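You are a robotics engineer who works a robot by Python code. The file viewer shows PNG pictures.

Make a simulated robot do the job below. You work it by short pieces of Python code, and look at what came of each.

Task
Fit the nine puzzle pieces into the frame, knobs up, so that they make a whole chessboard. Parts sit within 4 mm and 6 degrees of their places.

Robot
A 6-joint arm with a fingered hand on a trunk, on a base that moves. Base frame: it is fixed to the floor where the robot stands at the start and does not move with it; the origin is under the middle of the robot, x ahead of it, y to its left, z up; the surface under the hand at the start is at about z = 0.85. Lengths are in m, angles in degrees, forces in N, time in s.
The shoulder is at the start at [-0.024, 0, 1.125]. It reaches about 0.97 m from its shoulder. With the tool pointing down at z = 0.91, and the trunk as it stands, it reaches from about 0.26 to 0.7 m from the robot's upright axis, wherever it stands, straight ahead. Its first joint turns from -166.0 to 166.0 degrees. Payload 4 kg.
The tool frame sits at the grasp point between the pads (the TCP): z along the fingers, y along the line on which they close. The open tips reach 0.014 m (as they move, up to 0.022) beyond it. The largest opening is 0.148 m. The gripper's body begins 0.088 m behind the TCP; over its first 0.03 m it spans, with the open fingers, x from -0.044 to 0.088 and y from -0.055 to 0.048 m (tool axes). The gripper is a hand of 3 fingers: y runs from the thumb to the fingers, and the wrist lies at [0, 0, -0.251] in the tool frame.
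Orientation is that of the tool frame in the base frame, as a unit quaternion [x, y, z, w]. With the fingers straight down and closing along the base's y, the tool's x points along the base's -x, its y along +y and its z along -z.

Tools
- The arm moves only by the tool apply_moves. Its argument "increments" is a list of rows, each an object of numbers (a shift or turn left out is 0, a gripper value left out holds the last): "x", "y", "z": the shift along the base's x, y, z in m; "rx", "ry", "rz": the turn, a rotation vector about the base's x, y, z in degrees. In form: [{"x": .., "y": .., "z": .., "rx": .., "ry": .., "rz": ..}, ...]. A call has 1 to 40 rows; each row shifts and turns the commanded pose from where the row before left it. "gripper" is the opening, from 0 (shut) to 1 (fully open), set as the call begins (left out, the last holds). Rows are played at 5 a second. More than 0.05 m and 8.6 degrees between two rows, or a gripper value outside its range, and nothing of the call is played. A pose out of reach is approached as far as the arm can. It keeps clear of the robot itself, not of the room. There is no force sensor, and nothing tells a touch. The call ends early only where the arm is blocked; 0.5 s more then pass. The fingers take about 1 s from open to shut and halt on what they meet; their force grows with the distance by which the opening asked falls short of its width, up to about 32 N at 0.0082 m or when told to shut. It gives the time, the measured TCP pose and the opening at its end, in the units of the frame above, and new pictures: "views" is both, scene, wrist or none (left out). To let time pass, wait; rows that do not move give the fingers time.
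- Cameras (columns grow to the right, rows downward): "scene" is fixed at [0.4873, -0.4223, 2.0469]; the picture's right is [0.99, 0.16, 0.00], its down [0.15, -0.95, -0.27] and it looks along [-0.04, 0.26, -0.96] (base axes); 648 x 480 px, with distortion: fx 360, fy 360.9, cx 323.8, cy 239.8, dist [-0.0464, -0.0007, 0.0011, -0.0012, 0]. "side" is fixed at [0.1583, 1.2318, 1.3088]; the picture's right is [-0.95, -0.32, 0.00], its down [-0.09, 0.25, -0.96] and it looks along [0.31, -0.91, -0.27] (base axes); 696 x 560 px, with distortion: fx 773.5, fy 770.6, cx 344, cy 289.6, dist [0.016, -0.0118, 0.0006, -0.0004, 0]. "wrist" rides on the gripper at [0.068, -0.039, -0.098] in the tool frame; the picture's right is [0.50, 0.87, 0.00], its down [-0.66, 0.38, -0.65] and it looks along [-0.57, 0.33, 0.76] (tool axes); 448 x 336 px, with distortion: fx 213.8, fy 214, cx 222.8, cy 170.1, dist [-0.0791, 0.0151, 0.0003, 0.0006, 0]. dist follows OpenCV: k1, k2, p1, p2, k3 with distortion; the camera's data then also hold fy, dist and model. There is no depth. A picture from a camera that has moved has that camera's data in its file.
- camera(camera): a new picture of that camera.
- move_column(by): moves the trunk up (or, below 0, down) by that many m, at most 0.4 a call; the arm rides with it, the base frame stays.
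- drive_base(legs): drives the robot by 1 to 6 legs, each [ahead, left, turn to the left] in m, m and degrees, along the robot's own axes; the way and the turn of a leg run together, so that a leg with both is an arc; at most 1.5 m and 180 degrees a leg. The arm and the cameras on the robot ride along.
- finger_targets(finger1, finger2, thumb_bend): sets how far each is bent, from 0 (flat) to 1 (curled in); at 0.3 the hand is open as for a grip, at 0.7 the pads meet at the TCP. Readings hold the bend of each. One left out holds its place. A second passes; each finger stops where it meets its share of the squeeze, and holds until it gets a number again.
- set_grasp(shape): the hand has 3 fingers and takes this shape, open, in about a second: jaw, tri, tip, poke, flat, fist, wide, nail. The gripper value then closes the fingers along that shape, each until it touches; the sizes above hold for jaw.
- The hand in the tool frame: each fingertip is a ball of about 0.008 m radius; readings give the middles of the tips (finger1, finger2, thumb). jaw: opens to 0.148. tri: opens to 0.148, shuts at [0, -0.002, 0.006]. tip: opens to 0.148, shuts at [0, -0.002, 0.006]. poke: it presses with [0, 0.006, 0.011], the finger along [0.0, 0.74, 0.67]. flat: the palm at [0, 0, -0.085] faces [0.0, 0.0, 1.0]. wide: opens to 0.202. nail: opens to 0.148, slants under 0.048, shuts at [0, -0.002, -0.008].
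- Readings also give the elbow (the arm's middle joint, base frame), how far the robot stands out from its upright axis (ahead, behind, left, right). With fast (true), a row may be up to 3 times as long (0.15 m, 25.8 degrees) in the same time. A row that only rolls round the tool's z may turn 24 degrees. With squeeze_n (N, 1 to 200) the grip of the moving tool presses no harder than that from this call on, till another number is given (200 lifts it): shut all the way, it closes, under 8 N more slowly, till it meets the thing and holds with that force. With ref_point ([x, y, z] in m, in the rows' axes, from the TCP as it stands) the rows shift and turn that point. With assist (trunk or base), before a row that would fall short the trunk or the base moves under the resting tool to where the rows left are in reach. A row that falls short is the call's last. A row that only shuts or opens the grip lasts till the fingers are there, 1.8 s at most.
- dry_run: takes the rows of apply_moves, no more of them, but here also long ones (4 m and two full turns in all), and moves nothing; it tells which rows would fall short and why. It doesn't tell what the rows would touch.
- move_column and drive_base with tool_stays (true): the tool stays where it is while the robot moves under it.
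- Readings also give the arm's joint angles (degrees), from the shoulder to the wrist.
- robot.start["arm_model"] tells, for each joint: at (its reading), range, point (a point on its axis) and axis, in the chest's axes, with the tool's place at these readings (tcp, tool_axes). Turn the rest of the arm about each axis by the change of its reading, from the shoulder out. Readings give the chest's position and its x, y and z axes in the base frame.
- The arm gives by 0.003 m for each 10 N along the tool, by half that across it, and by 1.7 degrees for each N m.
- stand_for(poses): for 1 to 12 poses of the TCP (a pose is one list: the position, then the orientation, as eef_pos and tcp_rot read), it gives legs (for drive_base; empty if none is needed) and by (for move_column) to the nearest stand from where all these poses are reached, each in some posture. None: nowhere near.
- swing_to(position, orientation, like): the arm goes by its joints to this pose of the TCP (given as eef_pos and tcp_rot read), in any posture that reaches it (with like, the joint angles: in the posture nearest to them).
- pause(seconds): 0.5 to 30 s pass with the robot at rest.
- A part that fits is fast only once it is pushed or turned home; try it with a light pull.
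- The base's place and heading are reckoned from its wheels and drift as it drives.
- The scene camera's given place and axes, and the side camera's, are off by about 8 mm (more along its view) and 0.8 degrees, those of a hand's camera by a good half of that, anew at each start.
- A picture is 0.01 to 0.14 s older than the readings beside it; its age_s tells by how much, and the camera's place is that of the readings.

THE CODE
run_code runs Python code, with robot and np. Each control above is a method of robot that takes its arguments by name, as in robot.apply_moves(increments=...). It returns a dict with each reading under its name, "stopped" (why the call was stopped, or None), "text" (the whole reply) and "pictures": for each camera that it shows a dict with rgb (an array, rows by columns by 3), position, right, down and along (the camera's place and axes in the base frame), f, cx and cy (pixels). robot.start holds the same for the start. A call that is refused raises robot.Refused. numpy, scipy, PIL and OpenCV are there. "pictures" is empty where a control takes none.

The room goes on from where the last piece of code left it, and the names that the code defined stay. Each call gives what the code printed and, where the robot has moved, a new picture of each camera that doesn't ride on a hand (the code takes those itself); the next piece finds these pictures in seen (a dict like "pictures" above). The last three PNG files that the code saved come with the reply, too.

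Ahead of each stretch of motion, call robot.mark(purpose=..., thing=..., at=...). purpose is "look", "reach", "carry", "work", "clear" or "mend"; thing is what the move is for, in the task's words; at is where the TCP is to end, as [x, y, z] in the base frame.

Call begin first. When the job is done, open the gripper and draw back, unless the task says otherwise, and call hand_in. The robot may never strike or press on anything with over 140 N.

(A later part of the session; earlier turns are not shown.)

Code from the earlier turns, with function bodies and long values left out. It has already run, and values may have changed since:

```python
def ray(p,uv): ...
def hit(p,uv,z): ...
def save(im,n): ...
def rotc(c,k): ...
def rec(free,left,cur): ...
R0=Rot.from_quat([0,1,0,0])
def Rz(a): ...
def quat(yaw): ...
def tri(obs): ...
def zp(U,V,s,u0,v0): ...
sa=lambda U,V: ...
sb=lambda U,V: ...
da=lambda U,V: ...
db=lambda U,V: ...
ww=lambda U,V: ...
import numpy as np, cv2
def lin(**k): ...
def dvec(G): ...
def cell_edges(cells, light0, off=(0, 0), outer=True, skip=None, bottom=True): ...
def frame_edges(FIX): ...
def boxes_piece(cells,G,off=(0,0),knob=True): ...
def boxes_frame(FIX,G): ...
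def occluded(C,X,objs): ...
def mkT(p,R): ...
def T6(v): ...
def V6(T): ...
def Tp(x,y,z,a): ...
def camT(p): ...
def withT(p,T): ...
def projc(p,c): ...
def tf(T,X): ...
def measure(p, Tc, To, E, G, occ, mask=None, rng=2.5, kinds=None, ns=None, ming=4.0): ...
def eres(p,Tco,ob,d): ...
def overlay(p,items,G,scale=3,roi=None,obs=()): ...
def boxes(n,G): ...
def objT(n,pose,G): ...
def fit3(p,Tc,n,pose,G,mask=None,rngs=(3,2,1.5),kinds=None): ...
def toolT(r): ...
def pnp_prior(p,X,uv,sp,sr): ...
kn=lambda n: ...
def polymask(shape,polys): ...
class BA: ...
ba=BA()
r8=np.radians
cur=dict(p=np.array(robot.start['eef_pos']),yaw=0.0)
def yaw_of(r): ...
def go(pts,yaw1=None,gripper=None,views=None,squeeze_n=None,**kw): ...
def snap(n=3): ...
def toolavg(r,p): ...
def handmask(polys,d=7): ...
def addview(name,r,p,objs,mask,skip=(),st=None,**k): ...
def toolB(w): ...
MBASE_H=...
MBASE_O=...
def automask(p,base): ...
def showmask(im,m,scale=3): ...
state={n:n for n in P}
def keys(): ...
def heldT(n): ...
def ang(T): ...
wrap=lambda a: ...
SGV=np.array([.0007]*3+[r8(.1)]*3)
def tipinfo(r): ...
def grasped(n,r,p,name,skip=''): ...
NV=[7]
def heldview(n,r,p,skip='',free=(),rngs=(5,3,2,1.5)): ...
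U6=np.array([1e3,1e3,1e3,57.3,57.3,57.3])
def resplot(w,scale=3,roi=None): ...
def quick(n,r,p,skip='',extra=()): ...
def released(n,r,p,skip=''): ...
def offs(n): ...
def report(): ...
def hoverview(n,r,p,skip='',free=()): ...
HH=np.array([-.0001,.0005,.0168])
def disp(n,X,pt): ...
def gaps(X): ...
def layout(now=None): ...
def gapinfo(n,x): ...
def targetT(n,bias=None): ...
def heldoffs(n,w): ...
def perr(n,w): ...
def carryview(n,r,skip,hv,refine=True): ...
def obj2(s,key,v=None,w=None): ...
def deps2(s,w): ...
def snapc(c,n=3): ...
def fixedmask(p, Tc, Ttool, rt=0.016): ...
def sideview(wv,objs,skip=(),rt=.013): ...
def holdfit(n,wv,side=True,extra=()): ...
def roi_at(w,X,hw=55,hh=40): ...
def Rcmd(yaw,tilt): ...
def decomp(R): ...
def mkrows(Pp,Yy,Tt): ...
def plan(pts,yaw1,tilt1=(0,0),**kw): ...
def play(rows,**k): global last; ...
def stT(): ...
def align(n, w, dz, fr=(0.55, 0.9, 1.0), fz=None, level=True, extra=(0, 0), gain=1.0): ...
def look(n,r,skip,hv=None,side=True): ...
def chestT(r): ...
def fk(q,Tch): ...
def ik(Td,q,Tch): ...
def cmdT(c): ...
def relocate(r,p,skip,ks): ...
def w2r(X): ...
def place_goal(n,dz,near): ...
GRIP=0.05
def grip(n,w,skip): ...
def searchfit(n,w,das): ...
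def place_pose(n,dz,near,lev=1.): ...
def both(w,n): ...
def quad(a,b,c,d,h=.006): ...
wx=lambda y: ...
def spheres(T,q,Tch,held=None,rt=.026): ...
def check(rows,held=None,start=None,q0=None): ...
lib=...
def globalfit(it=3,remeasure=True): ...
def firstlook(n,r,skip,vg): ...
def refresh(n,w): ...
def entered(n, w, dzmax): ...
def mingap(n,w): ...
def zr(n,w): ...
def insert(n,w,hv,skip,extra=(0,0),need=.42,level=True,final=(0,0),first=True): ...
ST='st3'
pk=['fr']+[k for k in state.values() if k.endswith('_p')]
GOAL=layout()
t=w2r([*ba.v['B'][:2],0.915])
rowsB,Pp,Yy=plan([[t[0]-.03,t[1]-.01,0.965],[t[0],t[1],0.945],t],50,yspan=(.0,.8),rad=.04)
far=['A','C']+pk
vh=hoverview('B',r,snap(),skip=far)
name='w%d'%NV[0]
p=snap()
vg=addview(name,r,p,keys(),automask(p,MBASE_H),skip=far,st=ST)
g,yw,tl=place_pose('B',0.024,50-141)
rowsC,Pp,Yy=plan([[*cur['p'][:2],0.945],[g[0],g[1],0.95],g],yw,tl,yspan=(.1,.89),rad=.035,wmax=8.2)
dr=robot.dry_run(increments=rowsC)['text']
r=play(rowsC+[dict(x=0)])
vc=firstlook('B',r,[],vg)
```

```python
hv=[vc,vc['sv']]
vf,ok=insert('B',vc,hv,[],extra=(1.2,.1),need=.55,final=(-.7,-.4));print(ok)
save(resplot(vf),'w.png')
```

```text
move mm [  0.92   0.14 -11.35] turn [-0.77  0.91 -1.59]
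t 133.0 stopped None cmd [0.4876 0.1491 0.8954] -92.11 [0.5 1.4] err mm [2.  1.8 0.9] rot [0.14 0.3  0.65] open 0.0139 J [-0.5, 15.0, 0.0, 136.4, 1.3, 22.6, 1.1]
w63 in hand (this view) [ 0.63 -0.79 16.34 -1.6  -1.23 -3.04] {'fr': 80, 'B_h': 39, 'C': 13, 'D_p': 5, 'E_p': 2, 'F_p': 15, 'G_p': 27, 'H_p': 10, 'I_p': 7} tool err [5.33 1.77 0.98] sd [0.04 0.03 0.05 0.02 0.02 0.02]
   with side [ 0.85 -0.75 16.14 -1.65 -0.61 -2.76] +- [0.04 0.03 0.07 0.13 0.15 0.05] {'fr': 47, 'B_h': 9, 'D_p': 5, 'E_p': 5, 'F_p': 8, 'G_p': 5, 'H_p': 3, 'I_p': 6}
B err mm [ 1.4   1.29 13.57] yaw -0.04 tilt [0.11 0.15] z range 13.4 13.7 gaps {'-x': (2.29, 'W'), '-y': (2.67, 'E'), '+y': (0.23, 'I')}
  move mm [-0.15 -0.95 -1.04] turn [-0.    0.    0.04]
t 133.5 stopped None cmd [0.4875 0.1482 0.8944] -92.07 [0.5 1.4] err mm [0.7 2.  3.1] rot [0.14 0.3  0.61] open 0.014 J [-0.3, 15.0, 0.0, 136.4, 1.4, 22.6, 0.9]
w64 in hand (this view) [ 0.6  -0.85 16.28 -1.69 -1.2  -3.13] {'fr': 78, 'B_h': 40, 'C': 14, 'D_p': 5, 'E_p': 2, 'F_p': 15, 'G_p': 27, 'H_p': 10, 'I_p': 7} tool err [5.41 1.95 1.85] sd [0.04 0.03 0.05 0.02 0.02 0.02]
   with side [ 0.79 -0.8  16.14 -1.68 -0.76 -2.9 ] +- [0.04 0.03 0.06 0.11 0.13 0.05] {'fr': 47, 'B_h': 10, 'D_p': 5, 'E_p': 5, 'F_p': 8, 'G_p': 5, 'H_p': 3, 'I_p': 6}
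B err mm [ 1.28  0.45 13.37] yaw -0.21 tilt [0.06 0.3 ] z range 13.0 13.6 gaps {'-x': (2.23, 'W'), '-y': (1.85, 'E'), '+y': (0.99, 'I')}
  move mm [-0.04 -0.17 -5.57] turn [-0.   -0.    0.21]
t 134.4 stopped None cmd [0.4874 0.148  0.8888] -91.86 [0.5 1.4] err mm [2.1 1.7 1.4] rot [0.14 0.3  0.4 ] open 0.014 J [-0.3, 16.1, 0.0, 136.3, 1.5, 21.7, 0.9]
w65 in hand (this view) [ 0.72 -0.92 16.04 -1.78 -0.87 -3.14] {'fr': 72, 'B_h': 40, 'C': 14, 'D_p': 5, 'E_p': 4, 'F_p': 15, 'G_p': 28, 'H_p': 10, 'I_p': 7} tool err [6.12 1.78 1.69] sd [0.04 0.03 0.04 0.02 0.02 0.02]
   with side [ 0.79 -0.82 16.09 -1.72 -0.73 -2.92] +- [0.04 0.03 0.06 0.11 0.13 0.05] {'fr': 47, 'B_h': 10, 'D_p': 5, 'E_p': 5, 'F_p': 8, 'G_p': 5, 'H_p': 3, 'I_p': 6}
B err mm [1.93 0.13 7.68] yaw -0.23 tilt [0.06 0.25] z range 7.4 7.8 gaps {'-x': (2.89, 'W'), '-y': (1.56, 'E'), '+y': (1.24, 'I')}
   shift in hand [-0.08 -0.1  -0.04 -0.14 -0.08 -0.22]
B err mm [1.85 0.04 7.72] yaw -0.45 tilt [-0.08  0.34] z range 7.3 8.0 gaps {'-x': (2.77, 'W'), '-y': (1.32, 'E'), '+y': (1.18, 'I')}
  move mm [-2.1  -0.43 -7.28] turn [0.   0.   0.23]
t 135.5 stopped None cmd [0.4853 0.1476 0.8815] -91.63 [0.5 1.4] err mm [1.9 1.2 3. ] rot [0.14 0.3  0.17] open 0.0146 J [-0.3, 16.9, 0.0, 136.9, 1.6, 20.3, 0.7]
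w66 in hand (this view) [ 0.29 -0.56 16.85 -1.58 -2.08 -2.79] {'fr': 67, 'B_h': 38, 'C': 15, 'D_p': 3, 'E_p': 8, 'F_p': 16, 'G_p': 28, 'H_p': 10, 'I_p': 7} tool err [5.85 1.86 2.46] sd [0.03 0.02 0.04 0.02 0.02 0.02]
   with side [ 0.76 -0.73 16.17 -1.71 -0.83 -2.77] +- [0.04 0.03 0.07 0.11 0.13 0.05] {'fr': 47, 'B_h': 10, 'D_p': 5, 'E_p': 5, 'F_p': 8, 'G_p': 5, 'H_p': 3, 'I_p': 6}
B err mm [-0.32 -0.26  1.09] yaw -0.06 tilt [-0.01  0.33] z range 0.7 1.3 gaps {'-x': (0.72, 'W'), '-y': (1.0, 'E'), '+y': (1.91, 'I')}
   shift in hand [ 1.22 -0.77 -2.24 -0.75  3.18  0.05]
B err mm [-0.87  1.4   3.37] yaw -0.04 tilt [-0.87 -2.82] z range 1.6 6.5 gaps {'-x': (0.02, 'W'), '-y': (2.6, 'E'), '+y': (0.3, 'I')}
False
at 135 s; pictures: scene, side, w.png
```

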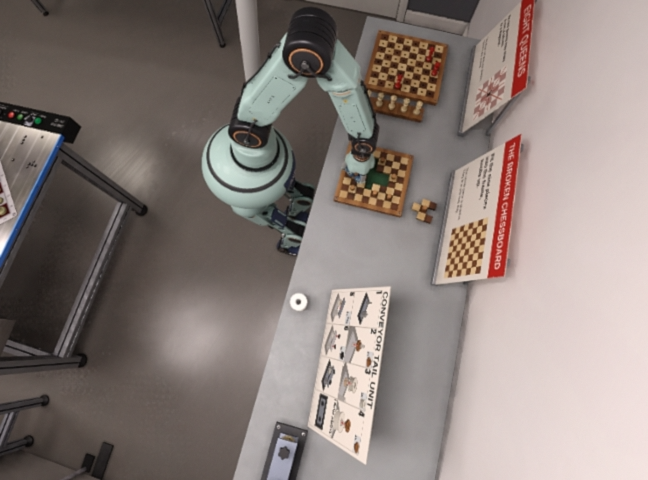

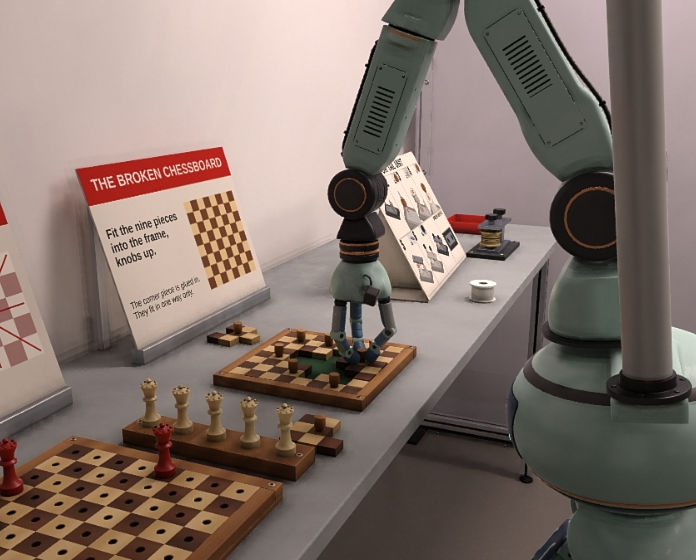

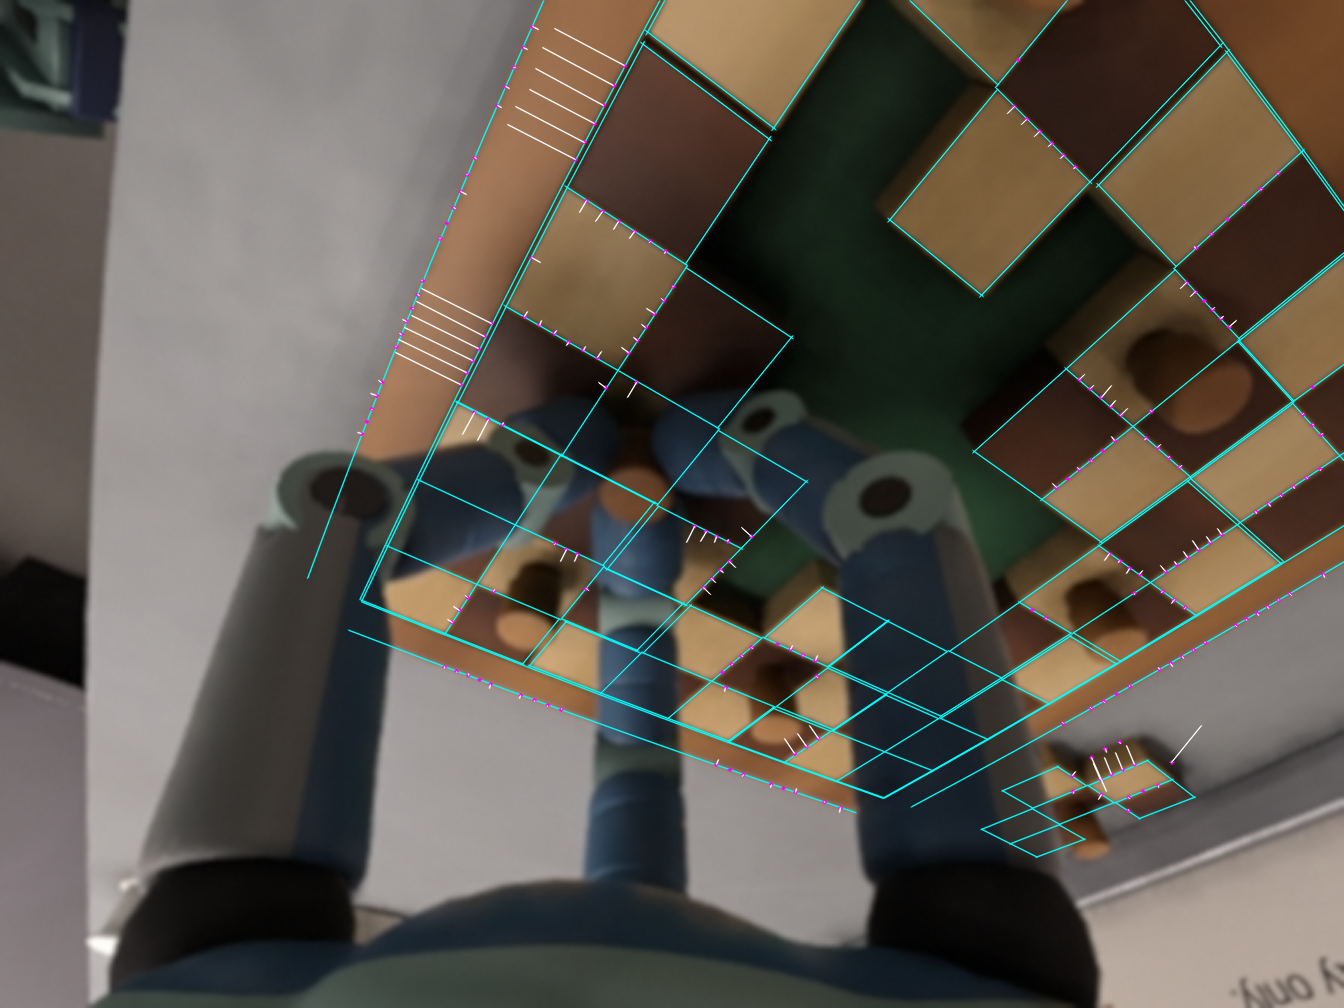

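```python
lib=lib.replace("    if mask is not None: ok&=","""    oth=[o for o in occ if np.abs(o[0]-To).max()>1e-9];istop=np.array([m[2][:3]=='top' for m in meta])
    for dd,zz in((.0015,-.003),(.003,-.003),(.002,-.0055)):
        ok&=~(istop&occluded(Tc[:3,3],tf(To,X+np.array([0,0,zz])+nr*dd),oth))
    if mask is not None: ok&=""")
exec(lib)
entered('B',vf,.003)
r=align('B',vf,0.0002,fr=(1,1),fz=(.5,1),level=False,extra=(-.7,-.5))
robot.mark(purpose='clear',thing='puzzle piece (zigzag)',at=[float(cur['p'][0]),float(cur['p'][1]),0.94])
r=play([dict(x=0)],gripper=0.21)
vf=None
def released(n,r,p,skip=''):
    name='w%d'%NV[0];NV[0]+=1
    w=addview(name,r,p,[k for k in keys() if k!=state[n]],automask(p,MBASE_O),skip=skip,st=ST)
    ba.prior[name]=(np.zeros(6),SGV*[3,3,1.5,1,1,2])
    for rng in (5,3,2):
        ba.meas(w,rng);ba.solve(free=[name],views=[w],it=3)
    T=ba.obj(state[n],w=w);ba.add(n+'_p',[T[0,3],T[1,3],r8(ang(T))],sg=np.array([.002,.002,.03]));state[n]=n+'_p';w['objs'].append(n+'_p')
    for rng in (3,2,1.5):
        ba.meas(w,rng);ba.solve(free=[name,n+'_p'],views=[w],it=3)
    return w
vr=released('B',r,snap(),'');report()
save(resplot(vr),'b.png')
GOAL=layout();print({n:GOAL[n].round(2).tolist() for n in 'AC'},gapinfo('C',GOAL['C']))
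t=w2r([*ba.v['C'][:2],0.915])
rowsB,Pp,Yy=plan([[*cur['p'][:2],0.95],[t[0],t[1],0.95],t],-87,yspan=(.2,.8),rad=.04)
check(rowsB);dr=robot.dry_run(increments=rowsB)['text'];assert 'every row' in dr
check([dict(x=0)],start=dict(p=t-[0,0,.034],yaw=-87,tilt=np.zeros(2)))
```

```text
shift in hand [-0.22  0.03  0.28 -0.34 -0.19  0.02]
B err mm [-0.26 -0.51  0.8 ] yaw -0.04 tilt [-0.35  0.54] z range -0.0 1.4 gaps {'-x': (0.77, 'W'), '-y': (0.74, 'E'), '+y': (2.16, 'I')}
  move mm [-0.38 -0.24 -0.89] turn [-0.   -0.    0.06]
t 136.2 stopped None cmd [0.4849 0.1473 0.8806] -91.57 [0.5 1.4] err mm [1.2 0.7 1.4] rot [0.14 0.3  0.11] open 0.0146 J [-0.2, 17.2, 0.0, 136.9, 1.7, 20.0, 0.5]
t 137.5 stopped None cmd [0.4849 0.1473 0.8806] -91.57 [0.5 1.4] err mm [1.  0.9 1.6] rot [0.14 0.3  0.11] open 0.0336 J [-0.2, 17.2, 0.0, 136.9, 1.6, 20.0, 0.6]
{'B': [-0.35, -0.21, 0.06], 'D': [0.37, -0.5, 0.01], 'E': [-0.47, -0.29, -0.08], 'F': [0.26, 0.09, 0.06], 'G': [0.34, 0.75, 0.01], 'H': [0.86, -0.03, -0.13], 'I': [-0.54, 0.67, -0.03]}
{'A': [0.08, 0.33, 0.14], 'C': [-0.28, 0.33, 0.25]} {'-x': (1.09, 'B'), '-y': (1.38, 'B'), '+x': (0.77, 'I'), '+y': (1.25, 'G')}
11 rows {'BC': (0.055, 'finger', 10)} J3 min 83.7 J6 -11.0 1.0
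1 rows {'BC': (0.044, 'finger', 0)} J3 min 84.3 J6 -11.0 -11.0
at 137 s; pictures: scene, side, b.png
```

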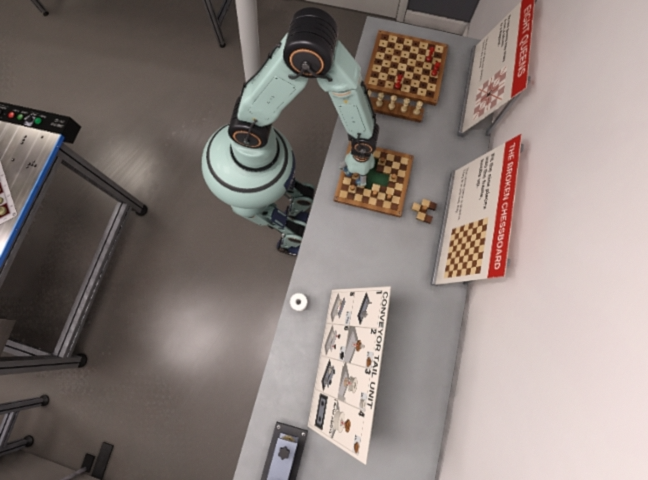

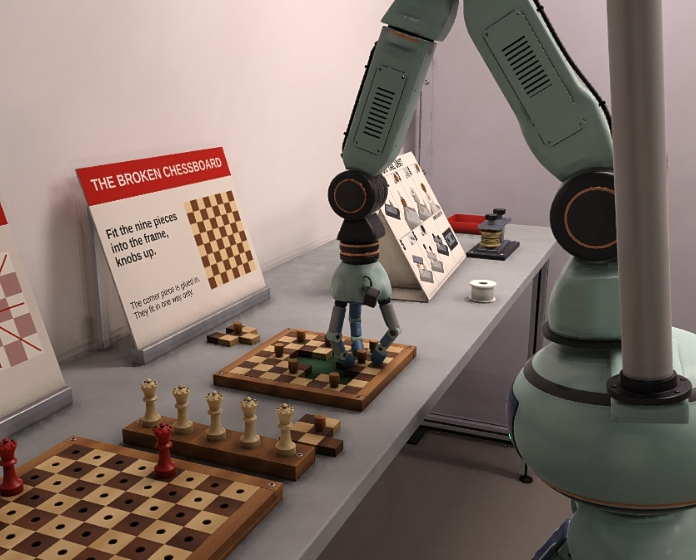

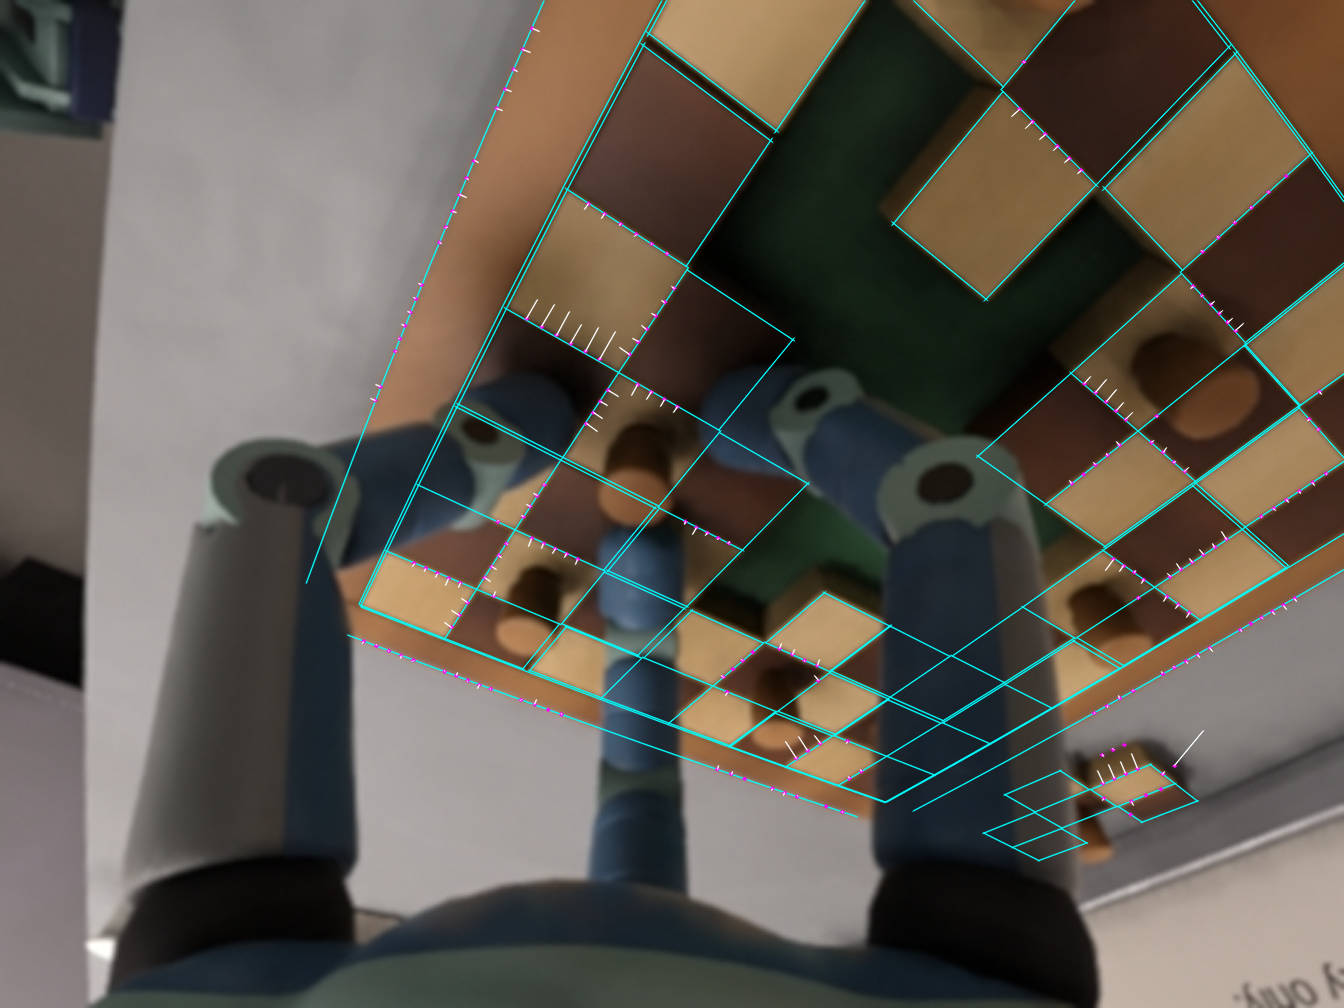

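```python
def grip(n,w,skip):
    T=toolB(w);K=ba.obj(state[n])
    d=K[:3,3]-(Rz(cur['yaw'])*R0).apply([HH[0],HH[1],0])-T[:3,3]
    a0=ang(K)-ang(T@mkT([0,0,0],R0))
    t=cur['p']+stT()[:3,:3].T@d;t[2]=K[2,3]+.0186
    go([t])
    r=play([dict(x=0)],gripper=GRIP);tipinfo(r)
    ba.add(n+'_h',[0,.0006,.0175,0,0,r8(wrap(a0))],sg=np.array([.0008,.001,.0012,.02,.02,.12]));state[n]=n+'_h'
    p=snap();name='w%d'%NV[0];NV[0]+=1
    w=addview(name,r,p,keys(),automask(p,MBASE_H),skip=skip,st=ST)
    searchfit(n,w,(0,-3,3,-6,6,-10,10))
    print(name,'in hand',(ba.v[n+'_h']*U6).round(2),'+-',(ba.sd[n+'_h']*U6).round(2),'turn by grip',round(wrap(np.degrees(ba.v[n+'_h'][5])-a0),2),{k:len(o['q']) for k,o in w['obs'].items()})
    return w
robot.mark(purpose='reach',thing='puzzle piece (fork) by its knob',at=[float(t[0]),float(t[1]),0.881])
r=play(rowsB+[dict(x=0)])
vh=hoverview('C',r,snap(),skip=['A'])
save(resplot(vh),'b.png')
assert len(vh['obs']['C']['q'])>35
vg=grip('C',vh,['A'])
save(resplot(vg),'w.png')
g,yw,tl=place_pose('C',0.024,-87+97);g=g-[.001,.001,.001];print(g,yw,tl)
rowsC,Pp,Yy=plan([[*cur['p'][:2],0.945],[g[0],g[1],0.95],g],yw,tl,yspan=(.15,.87),rad=.035,wmax=8.2)
check(rowsC,'C');print(robot.dry_run(increments=rowsC)['text'])
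```

```text
t 140.2 stopped None cmd [0.7389 0.0703 0.9151] -87.0 [-0. -0.] err mm [2.6 1.  0.8] rot [0.15 0.49 0.08] open 0.0303 J [7.6, 38.9, 0.0, 82.8, 1.4, 51.3, -11.2]
w68 C pose change [ 0.01 -0.   -0.03] knob-tool [ -1.45  -1.01 -56.05] tool err [5.15 0.04 1.66] n {'fr': 19, 'C': 43, 'D_p': 28} res 1.88
t 141.2 stopped None cmd [0.7369 0.0693 0.8793] -87.0 [0. 0.] err mm [ 1.5  0.4 -0.1] rot [0.15 0.49 0.08] open 0.0303 J [7.6, 42.0, 0.0, 83.6, 1.5, 47.4, -11.4]
t 142.3 stopped None cmd [0.7369 0.0693 0.8793] -87.0 [0. 0.] err mm [1.7 0.4 0. ] rot [0.15 0.49 0.08] open 0.0156 J [7.6, 42.0, 0.0, 83.6, 1.5, 47.3, -11.4]
tips r [11.9 12.4 12. ] centre [-0.2  0.1] R 12.1 [0.69, 0.69, 0.66]
w69 in hand [-0.32  0.24 16.67 -0.29 -0.92 74.38] +- [0.23 0.13 0.35 0.31 0.28 0.17] turn by grip -1.09 {'fr': 25, 'C_h': 23, 'D_p': 24}
[0.51471543 0.19910965 0.90649526] 11.532052743642907 [-0.46429676  0.83947148]
17 rows {'BC': (0.03, 'piece', 0)} J3 min 84.5 J6 -90.0 -11.0
every row is in reach
fingertips at the last pose, as now bent (base frame): [[0.505, 0.204, 0.904], [0.526, 0.208, 0.905], [0.518, 0.188, 0.904]]
at 142 s; pictures: scene, side, b.png, w.png
```

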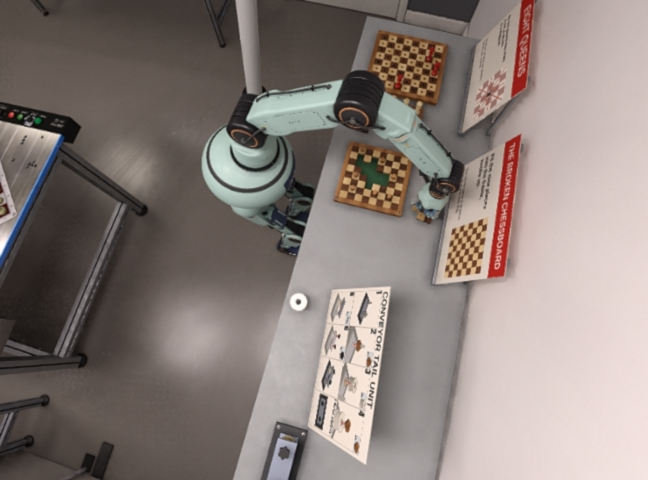

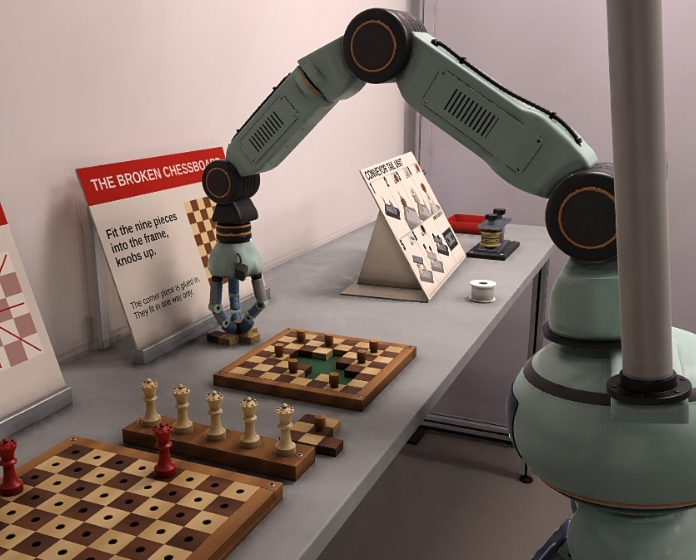

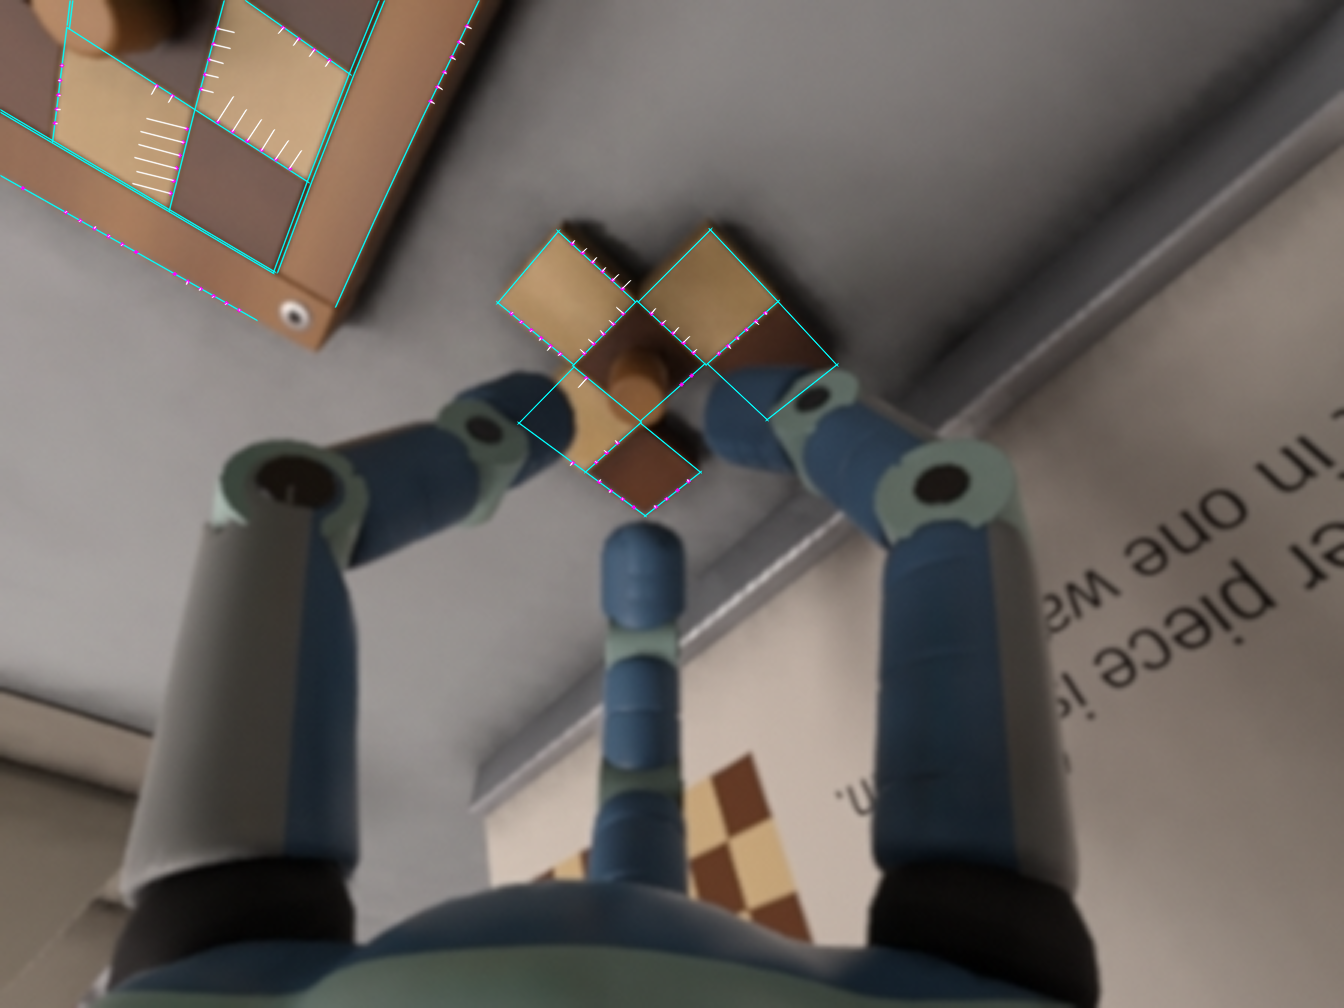

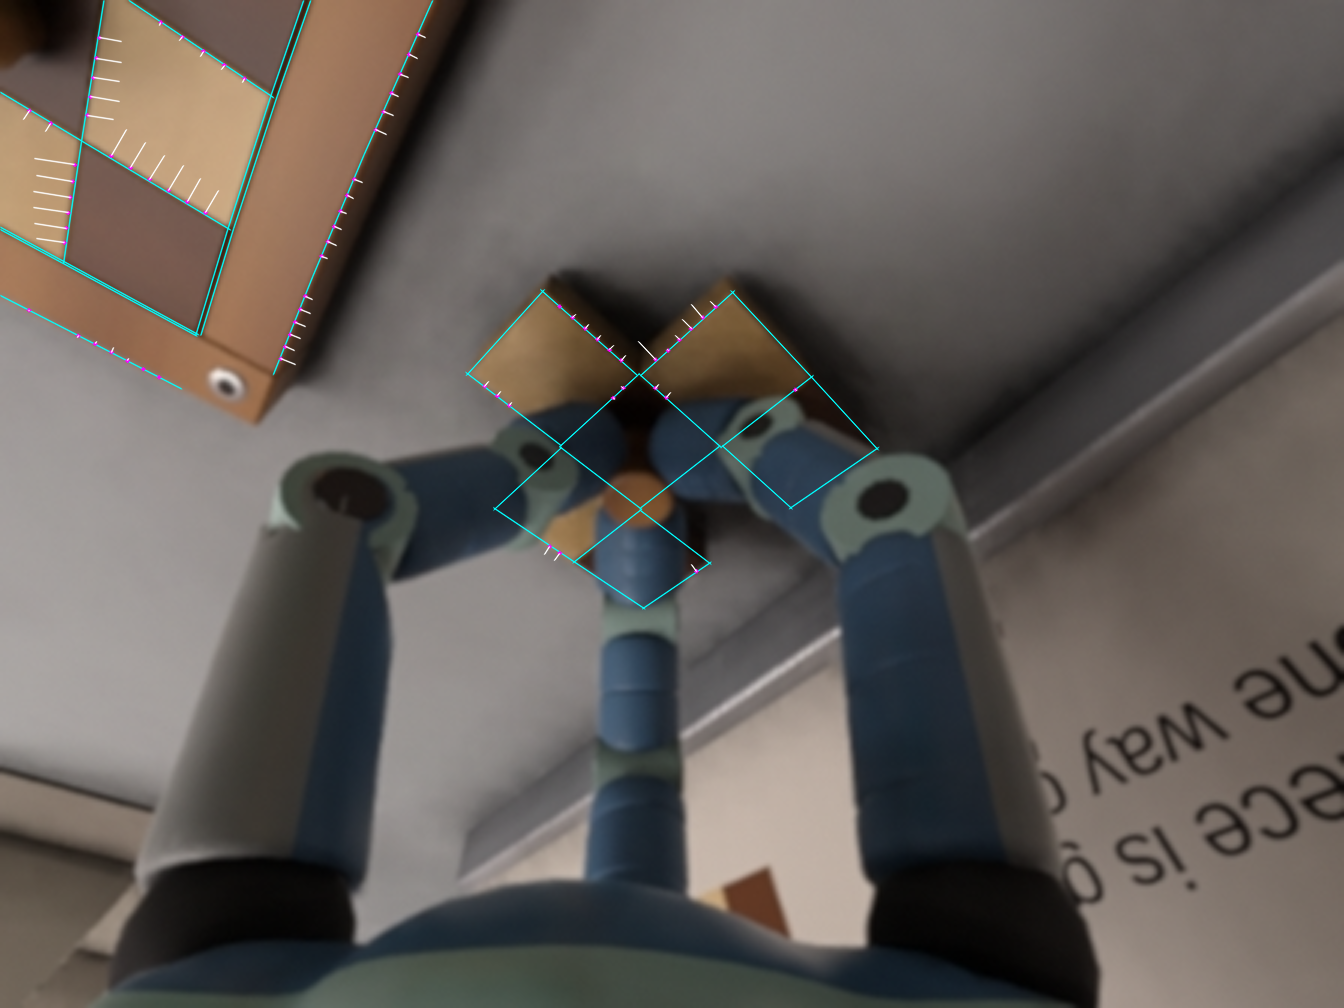

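```python
robot.mark(purpose='carry',thing='puzzle piece (fork) to its place in the frame',at=[float(g[0]),float(g[1]),float(g[2]-.023)])
r=play(rowsC+[dict(x=0)]);tipinfo(r)
vc=firstlook('C',r,[],vg);refresh('C',vc);both(vc,'C')
```

```text
t 146.1 stopped None cmd [0.5147 0.1991 0.9065] 11.53 [-0.5  0.8] err mm [ 1.1 -1.7  0.1] rot [-0.55  0.1   0.18] open 0.0156 J [-9.0, 16.1, 0.0, 130.9, -4.3, 26.7, -88.7]
tips r [11.9 11.8 11.2] centre [0.1 0.5] R 11.7 [0.69, 0.69, 0.66]
w70 in hand [-0.4   0.37 16.81  0.06 -1.21 74.76] at grip [-0.32  0.24 16.67 -0.29 -0.92 74.38] {'fr': 70, 'A': 41, 'B_p': 37, 'C_h': 20, 'D_p': 14, 'E_p': 6, 'F_p': 9, 'G_p': 5, 'H_p': 29, 'I_p': 8} view [-0.41 -0.14 -0.78 -0.02  0.1  -0.09] sd [0.02 0.02 0.03 0.01 0.02 0.01]
   grip picture residual 0.31 dropped
   with side [-0.6   0.46 17.13  0.1  -1.37 74.71] +- [0.12 0.12 0.14 0.43 0.28 0.22] {'fr': 46, 'B_p': 7, 'C_h': 12, 'D_p': 4, 'E_p': 9, 'F_p': 8, 'G_p': 5, 'I_p': 6}
C err mm [ 1.02 -2.83 23.03] yaw 0.56 tilt [-0.3   0.77] z range 22.3 23.6 gaps {'-x': (1.97, 'I'), '-y': (-1.74, 'B'), '+x': (-0.35, 'I'), '+y': (3.61, 'G')}
{'B': [-0.33, -0.19, 0.01], 'D': [0.38, -0.48, -0.04], 'E': [-0.47, -0.29, -0.08], 'F': [0.23, 0.08, 0.07], 'G': [0.33, 0.8, -0.03], 'H': [0.92, 0.0, -0.26], 'I': [-0.53, 0.64, -0.05]}
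goal [-0.26  0.35  0.28] {'-x': (1.02, 'B'), '-y': (1.34, 'B'), '+x': (0.75, 'I'), '+y': (1.2, 'I')}
C err mm [ 1.01 -2.83 23.03] yaw 0.53 tilt [-0.3   0.77] z range 22.3 23.6 gaps {'-x': (1.98, 'I'), '-y': (-1.75, 'B'), '+x': (-0.37, 'I'), '+y': (3.65, 'G')}
at 146 s; pictures: scene, side, w.png, a.png
```

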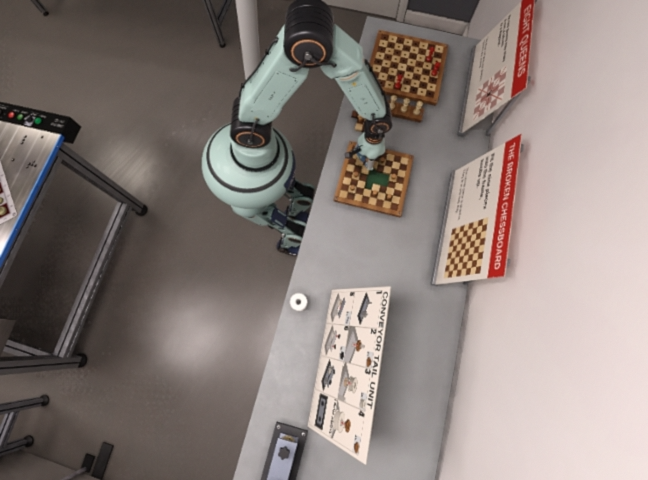

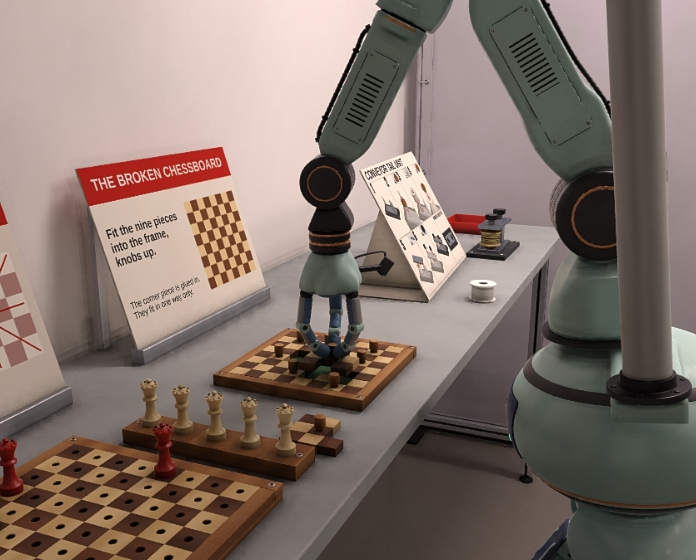

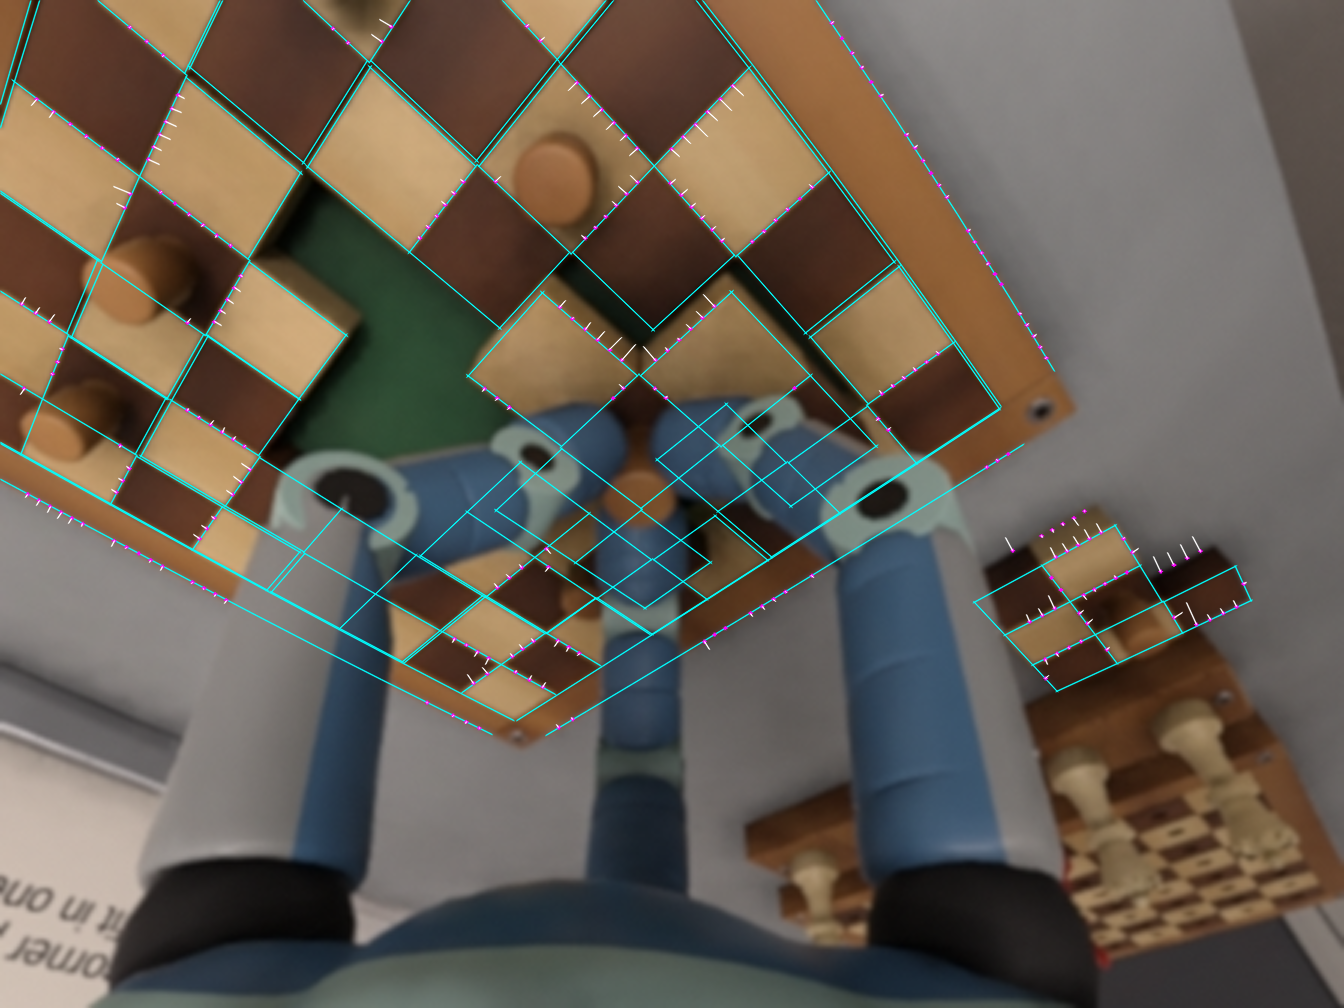

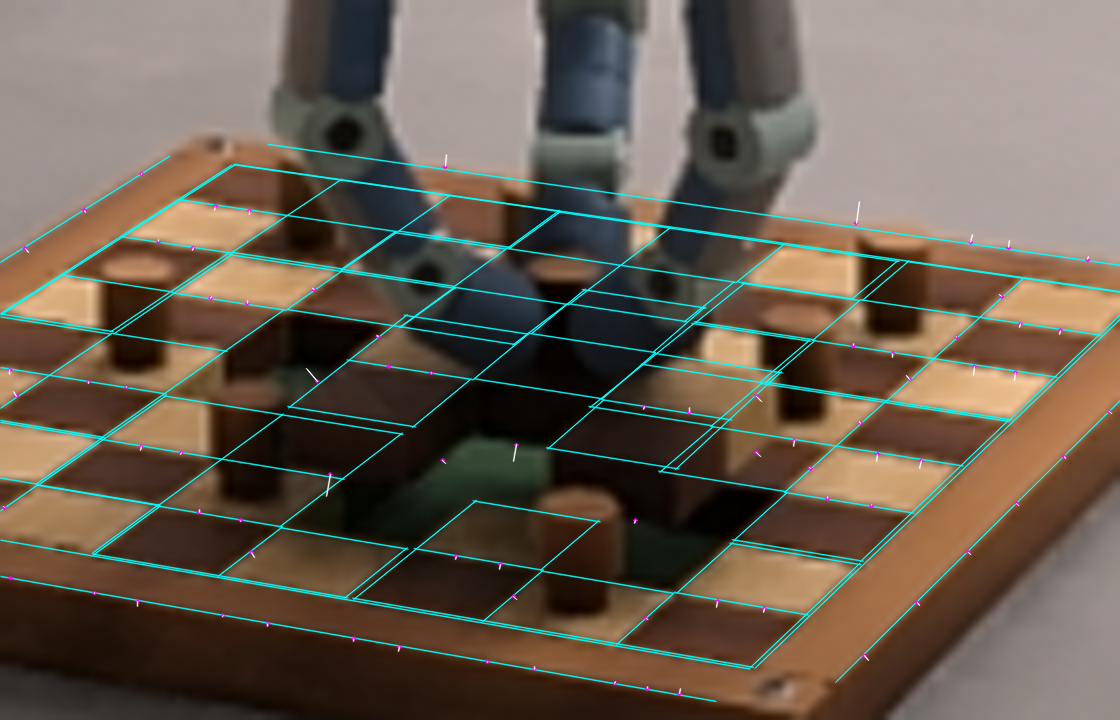

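```python
vc['kinds']={'C_h':['in','top','bot']}
for rng in(2,1.5):
    ba.meas(vc,rng);ba.solve(free=[vc['name'],'C_h'],views=[vc,vc['sv']],it=3)
print((ba.v['C_h']*U6).round(2),(ba.sd['C_h']*U6).round(2),len(vc['obs']['C_h']['q']))
GOAL['C']=np.array([-.45,.3,.05]);print(gapinfo('C',GOAL['C']));perr('C',vc)
hv=[vc,vc['sv']]
vf,ok=insert('C',vc,hv,[],extra=(0,0),need=.45,final=(-.1,.3));print(ok)
save(resplot(vf),'w.png')
```

```text
[-0.67  0.49 17.18 -0.12 -1.49 74.7 ] [0.1  0.1  0.13 0.37 0.25 0.19] 33
{'-x': (0.88, 'B'), '-y': (1.45, 'B'), '+x': (0.89, 'I'), '+y': (1.29, 'I')}
C err mm [ 1.28 -2.72 22.98] yaw 0.74 tilt [-0.37  0.54] z range 22.4 23.4 gaps {'-x': (2.06, 'I'), '-y': (-1.66, 'B'), '+x': (-0.44, 'I'), '+y': (3.58, 'G')}
  move mm [-1.03  2.23 -8.48] turn [ 0.54  0.37 -0.75]
t 147.0 stopped None cmd [0.5137 0.2013 0.898 ] 10.79 [0.1 1.2] err mm [0.8 0.5 2.3] rot [-0.41 -0.21  0.35] open 0.0156 J [-9.2, 17.1, 0.0, 131.3, -3.3, 25.3, -88.7]
w71 in hand (this view) [-0.45  0.43 16.9  -0.01 -1.19 74.85] {'fr': 69, 'A': 42, 'B_p': 36, 'C_h': 20, 'D_p': 9, 'E_p': 6, 'F_p': 9, 'G_p': 6, 'H_p': 28, 'I_p': 7} tool err [5.66 0.01 2.19] sd [0.02 0.02 0.02 0.01 0.02 0.01]
   with side [-0.6   0.5  17.14 -0.03 -1.35 74.79] +- [0.08 0.08 0.1  0.3  0.2  0.15] {'fr': 46, 'B_p': 8, 'C_h': 9, 'D_p': 4, 'E_p': 9, 'F_p': 8, 'G_p': 5, 'I_p': 6}
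C err mm [-0.46  1.2  16.3 ] yaw 0.32 tilt [-0.24  0.15] z range 16.0 16.5 gaps {'-x': (0.24, 'B'), '-y': (2.4, 'B'), '+x': (1.52, 'I'), '+y': (0.06, 'I')}
  move mm [ 0.37 -0.96 -3.68] turn [ 0.    0.   -0.32]
t 147.7 stopped None cmd [0.5141 0.2004 0.8943] 10.47 [0.1 1.2] err mm [0.5 1.6 0.7] rot [-0.53 -0.22  0.21] open 0.0156 J [-9.2, 17.7, 0.0, 131.2, -3.4, 24.7, -88.2]
w72 in hand (this view) [-0.44  0.38 16.82  0.16 -1.39 74.71] {'fr': 69, 'A': 42, 'B_p': 36, 'C_h': 21, 'D_p': 7, 'E_p': 6, 'F_p': 9, 'G_p': 9, 'H_p': 28, 'I_p': 8} tool err [6.07 0.58 1.34] sd [0.02 0.02 0.02 0.01 0.02 0.01]
   with side [-0.61  0.48 17.12  0.03 -1.39 74.76] +- [0.08 0.07 0.09 0.26 0.17 0.13] {'fr': 46, 'B_p': 8, 'C_h': 9, 'D_p': 4, 'E_p': 9, 'F_p': 8, 'G_p': 5, 'I_p': 6}
C err mm [ 0.34  0.8  11.79] yaw -0.27 tilt [-0.29  0.18] z range 11.5 12.0 gaps {'-x': (1.0, 'B'), '-y': (2.26, 'B'), '+x': (0.49, 'I'), '+y': (0.37, 'I')}
  move mm [-0.26 -0.65  0.88] turn [-0.   -0.    0.27]
t 148.6 stopped None cmd [0.5138 0.1997 0.8952] 10.73 [0.1 1.2] err mm [1.2 1.4 1.7] rot [-0.53 -0.22 -0.06] open 0.0156 J [-9.1, 17.6, 0.0, 131.3, -3.3, 24.7, -88.4]
w73 in hand (this view) [-0.46  0.39 16.87  0.23 -1.3  74.7 ] {'fr': 70, 'A': 42, 'B_p': 36, 'C_h': 22, 'D_p': 9, 'E_p': 7, 'F_p': 9, 'G_p': 8, 'H_p': 28, 'I_p': 8} tool err [ 5.24 -0.05  0.99] sd [0.02 0.02 0.02 0.01 0.02 0.01]
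   with side [-0.6   0.48 17.12  0.05 -1.38 74.75] +- [0.07 0.07 0.09 0.26 0.16 0.13] {'fr': 46, 'B_p': 8, 'C_h': 9, 'D_p': 4, 'E_p': 9, 'F_p': 8, 'G_p': 5, 'I_p': 6}
C err mm [-0.74 -0.47 12.32] yaw -0.25 tilt [-0.32  0.19] z range 12.0 12.6 gaps {'-x': (0.05, 'B'), '-y': (0.9, 'B'), '+x': (1.47, 'I'), '+y': (1.75, 'I')}
  move mm [0.59 0.38 0.38] turn [-0.    0.    0.25]
t 149.1 stopped None cmd [0.5144 0.2001 0.8956] 10.98 [0.1 1.2] err mm [0.1 0.2 2.3] rot [-0.52 -0.22  0.28] open 0.0156 J [-9.1, 17.5, 0.0, 131.1, -3.3, 25.1, -88.9]
w74 in hand (this view) [-0.46  0.39 16.89  0.19 -1.26 74.73] {'fr': 69, 'A': 42, 'B_p': 36, 'C_h': 21, 'D_p': 8, 'E_p': 6, 'F_p': 9, 'G_p': 9, 'H_p': 27, 'I_p': 8} tool err [5.48 0.15 1.31] sd [0.02 0.02 0.02 0.01 0.02 0.01]
   with side [-0.6   0.48 17.13  0.05 -1.36 74.76] +- [0.07 0.07 0.09 0.26 0.17 0.13] {'fr': 46, 'B_p': 8, 'C_h': 9, 'D_p': 4, 'E_p': 9, 'F_p': 8, 'G_p': 5, 'I_p': 6}
C err mm [ 0.07  0.1  13.02] yaw 0.29 tilt [-0.29  0.2 ] z range 12.7 13.3 gaps {'-x': (0.87, 'B'), '-y': (1.36, 'B'), '+x': (0.9, 'I'), '+y': (1.12, 'I')}
  move mm [-0.04 -0.05 -5.22] turn [ 0.    0.   -0.29]
t 150.0 stopped None cmd [0.5144 0.2001 0.8904] 10.69 [0.1 1.2] err mm [2.1 1.8 1.4] rot [-0.53 -0.1   0.57] open 0.0156 J [-9.2, 18.2, 0.0, 131.2, -3.4, 24.3, -88.6]
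w75 in hand (this view) [-0.46  0.37 16.89  0.24 -1.26 74.7 ] {'fr': 69, 'A': 42, 'B_p': 36, 'C_h': 22, 'D_p': 7, 'E_p': 6, 'F_p': 9, 'G_p': 9, 'H_p': 26, 'I_p': 8} tool err [5.95 0.39 2.27] sd [0.02 0.02 0.02 0.01 0.02 0.01]
   with side [-0.6   0.47 17.12  0.06 -1.36 74.75] +- [0.07 0.07 0.09 0.26 0.16 0.13] {'fr': 46, 'B_p': 8, 'C_h': 9, 'D_p': 4, 'E_p': 9, 'F_p': 8, 'G_p': 5, 'I_p': 6}
C err mm [0.48 0.29 8.76] yaw 0.24 tilt [-0.23  0.22] z range 8.5 9.0 gaps {'-x': (1.27, 'B'), '-y': (1.61, 'B'), '+x': (0.5, 'I'), '+y': (0.91, 'I')}
   shift in hand [ 0.07 -0.08 -0.12  0.22  0.02 -0.09]
C err mm [0.43 0.16 8.89] yaw 0.16 tilt [-0.25  0.44] z range 8.4 9.2 gaps {'-x': (1.26, 'B'), '-y': (1.55, 'B'), '+x': (0.51, 'I'), '+y': (1.06, 'I')}
  move mm [-0.46  0.01 -8.36] turn [-0.   -0.   -0.24]
t 151.0 stopped None cmd [0.5139 0.2001 0.882 ] 10.44 [0.1 1.2] err mm [1.4 0.5 3.1] rot [-0.66  0.    0.23] open 0.0156 J [-9.1, 19.5, 0.0, 131.2, -3.6, 23.0, -88.0]
w76 in hand (this view) [-0.41  0.44 17.04  0.06 -0.56 75.18] {'fr': 67, 'A': 46, 'B_p': 36, 'C_h': 9, 'D_p': 7, 'E_p': 6, 'F_p': 9, 'G_p': 12, 'H_p': 21, 'I_p': 10} tool err [6.62 0.96 2.28] sd [0.02 0.02 0.02 0.01 0.02 0.01]
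   with side [-0.59  0.46 17.13  0.1  -1.33 74.75] +- [0.08 0.07 0.09 0.28 0.19 0.14] {'fr': 46, 'B_p': 8, 'C_h': 9, 'D_p': 4, 'E_p': 9, 'F_p': 8, 'G_p': 5, 'I_p': 6}
C err mm [0.69 0.84 0.41] yaw -0.25 tilt [-0.22  0.28] z range 0.1 0.6 gaps {'-x': (1.36, 'B'), '-y': (2.33, 'B'), '+x': (0.15, 'I'), '+y': (0.32, 'I')}
   shift in hand [-0.01 -0.12  0.3   1.22  0.97 -0.34]
C err mm [0.61 0.53 0.11] yaw -0.58 tilt [0.52 1.65] z range -1.3 1.3 gaps {'-x': (1.08, 'B'), '-y': (1.94, 'B'), '+x': (-0.02, 'I'), '+y': (0.41, 'I')}
True
at 151 s; pictures: scene, side, w.png
```

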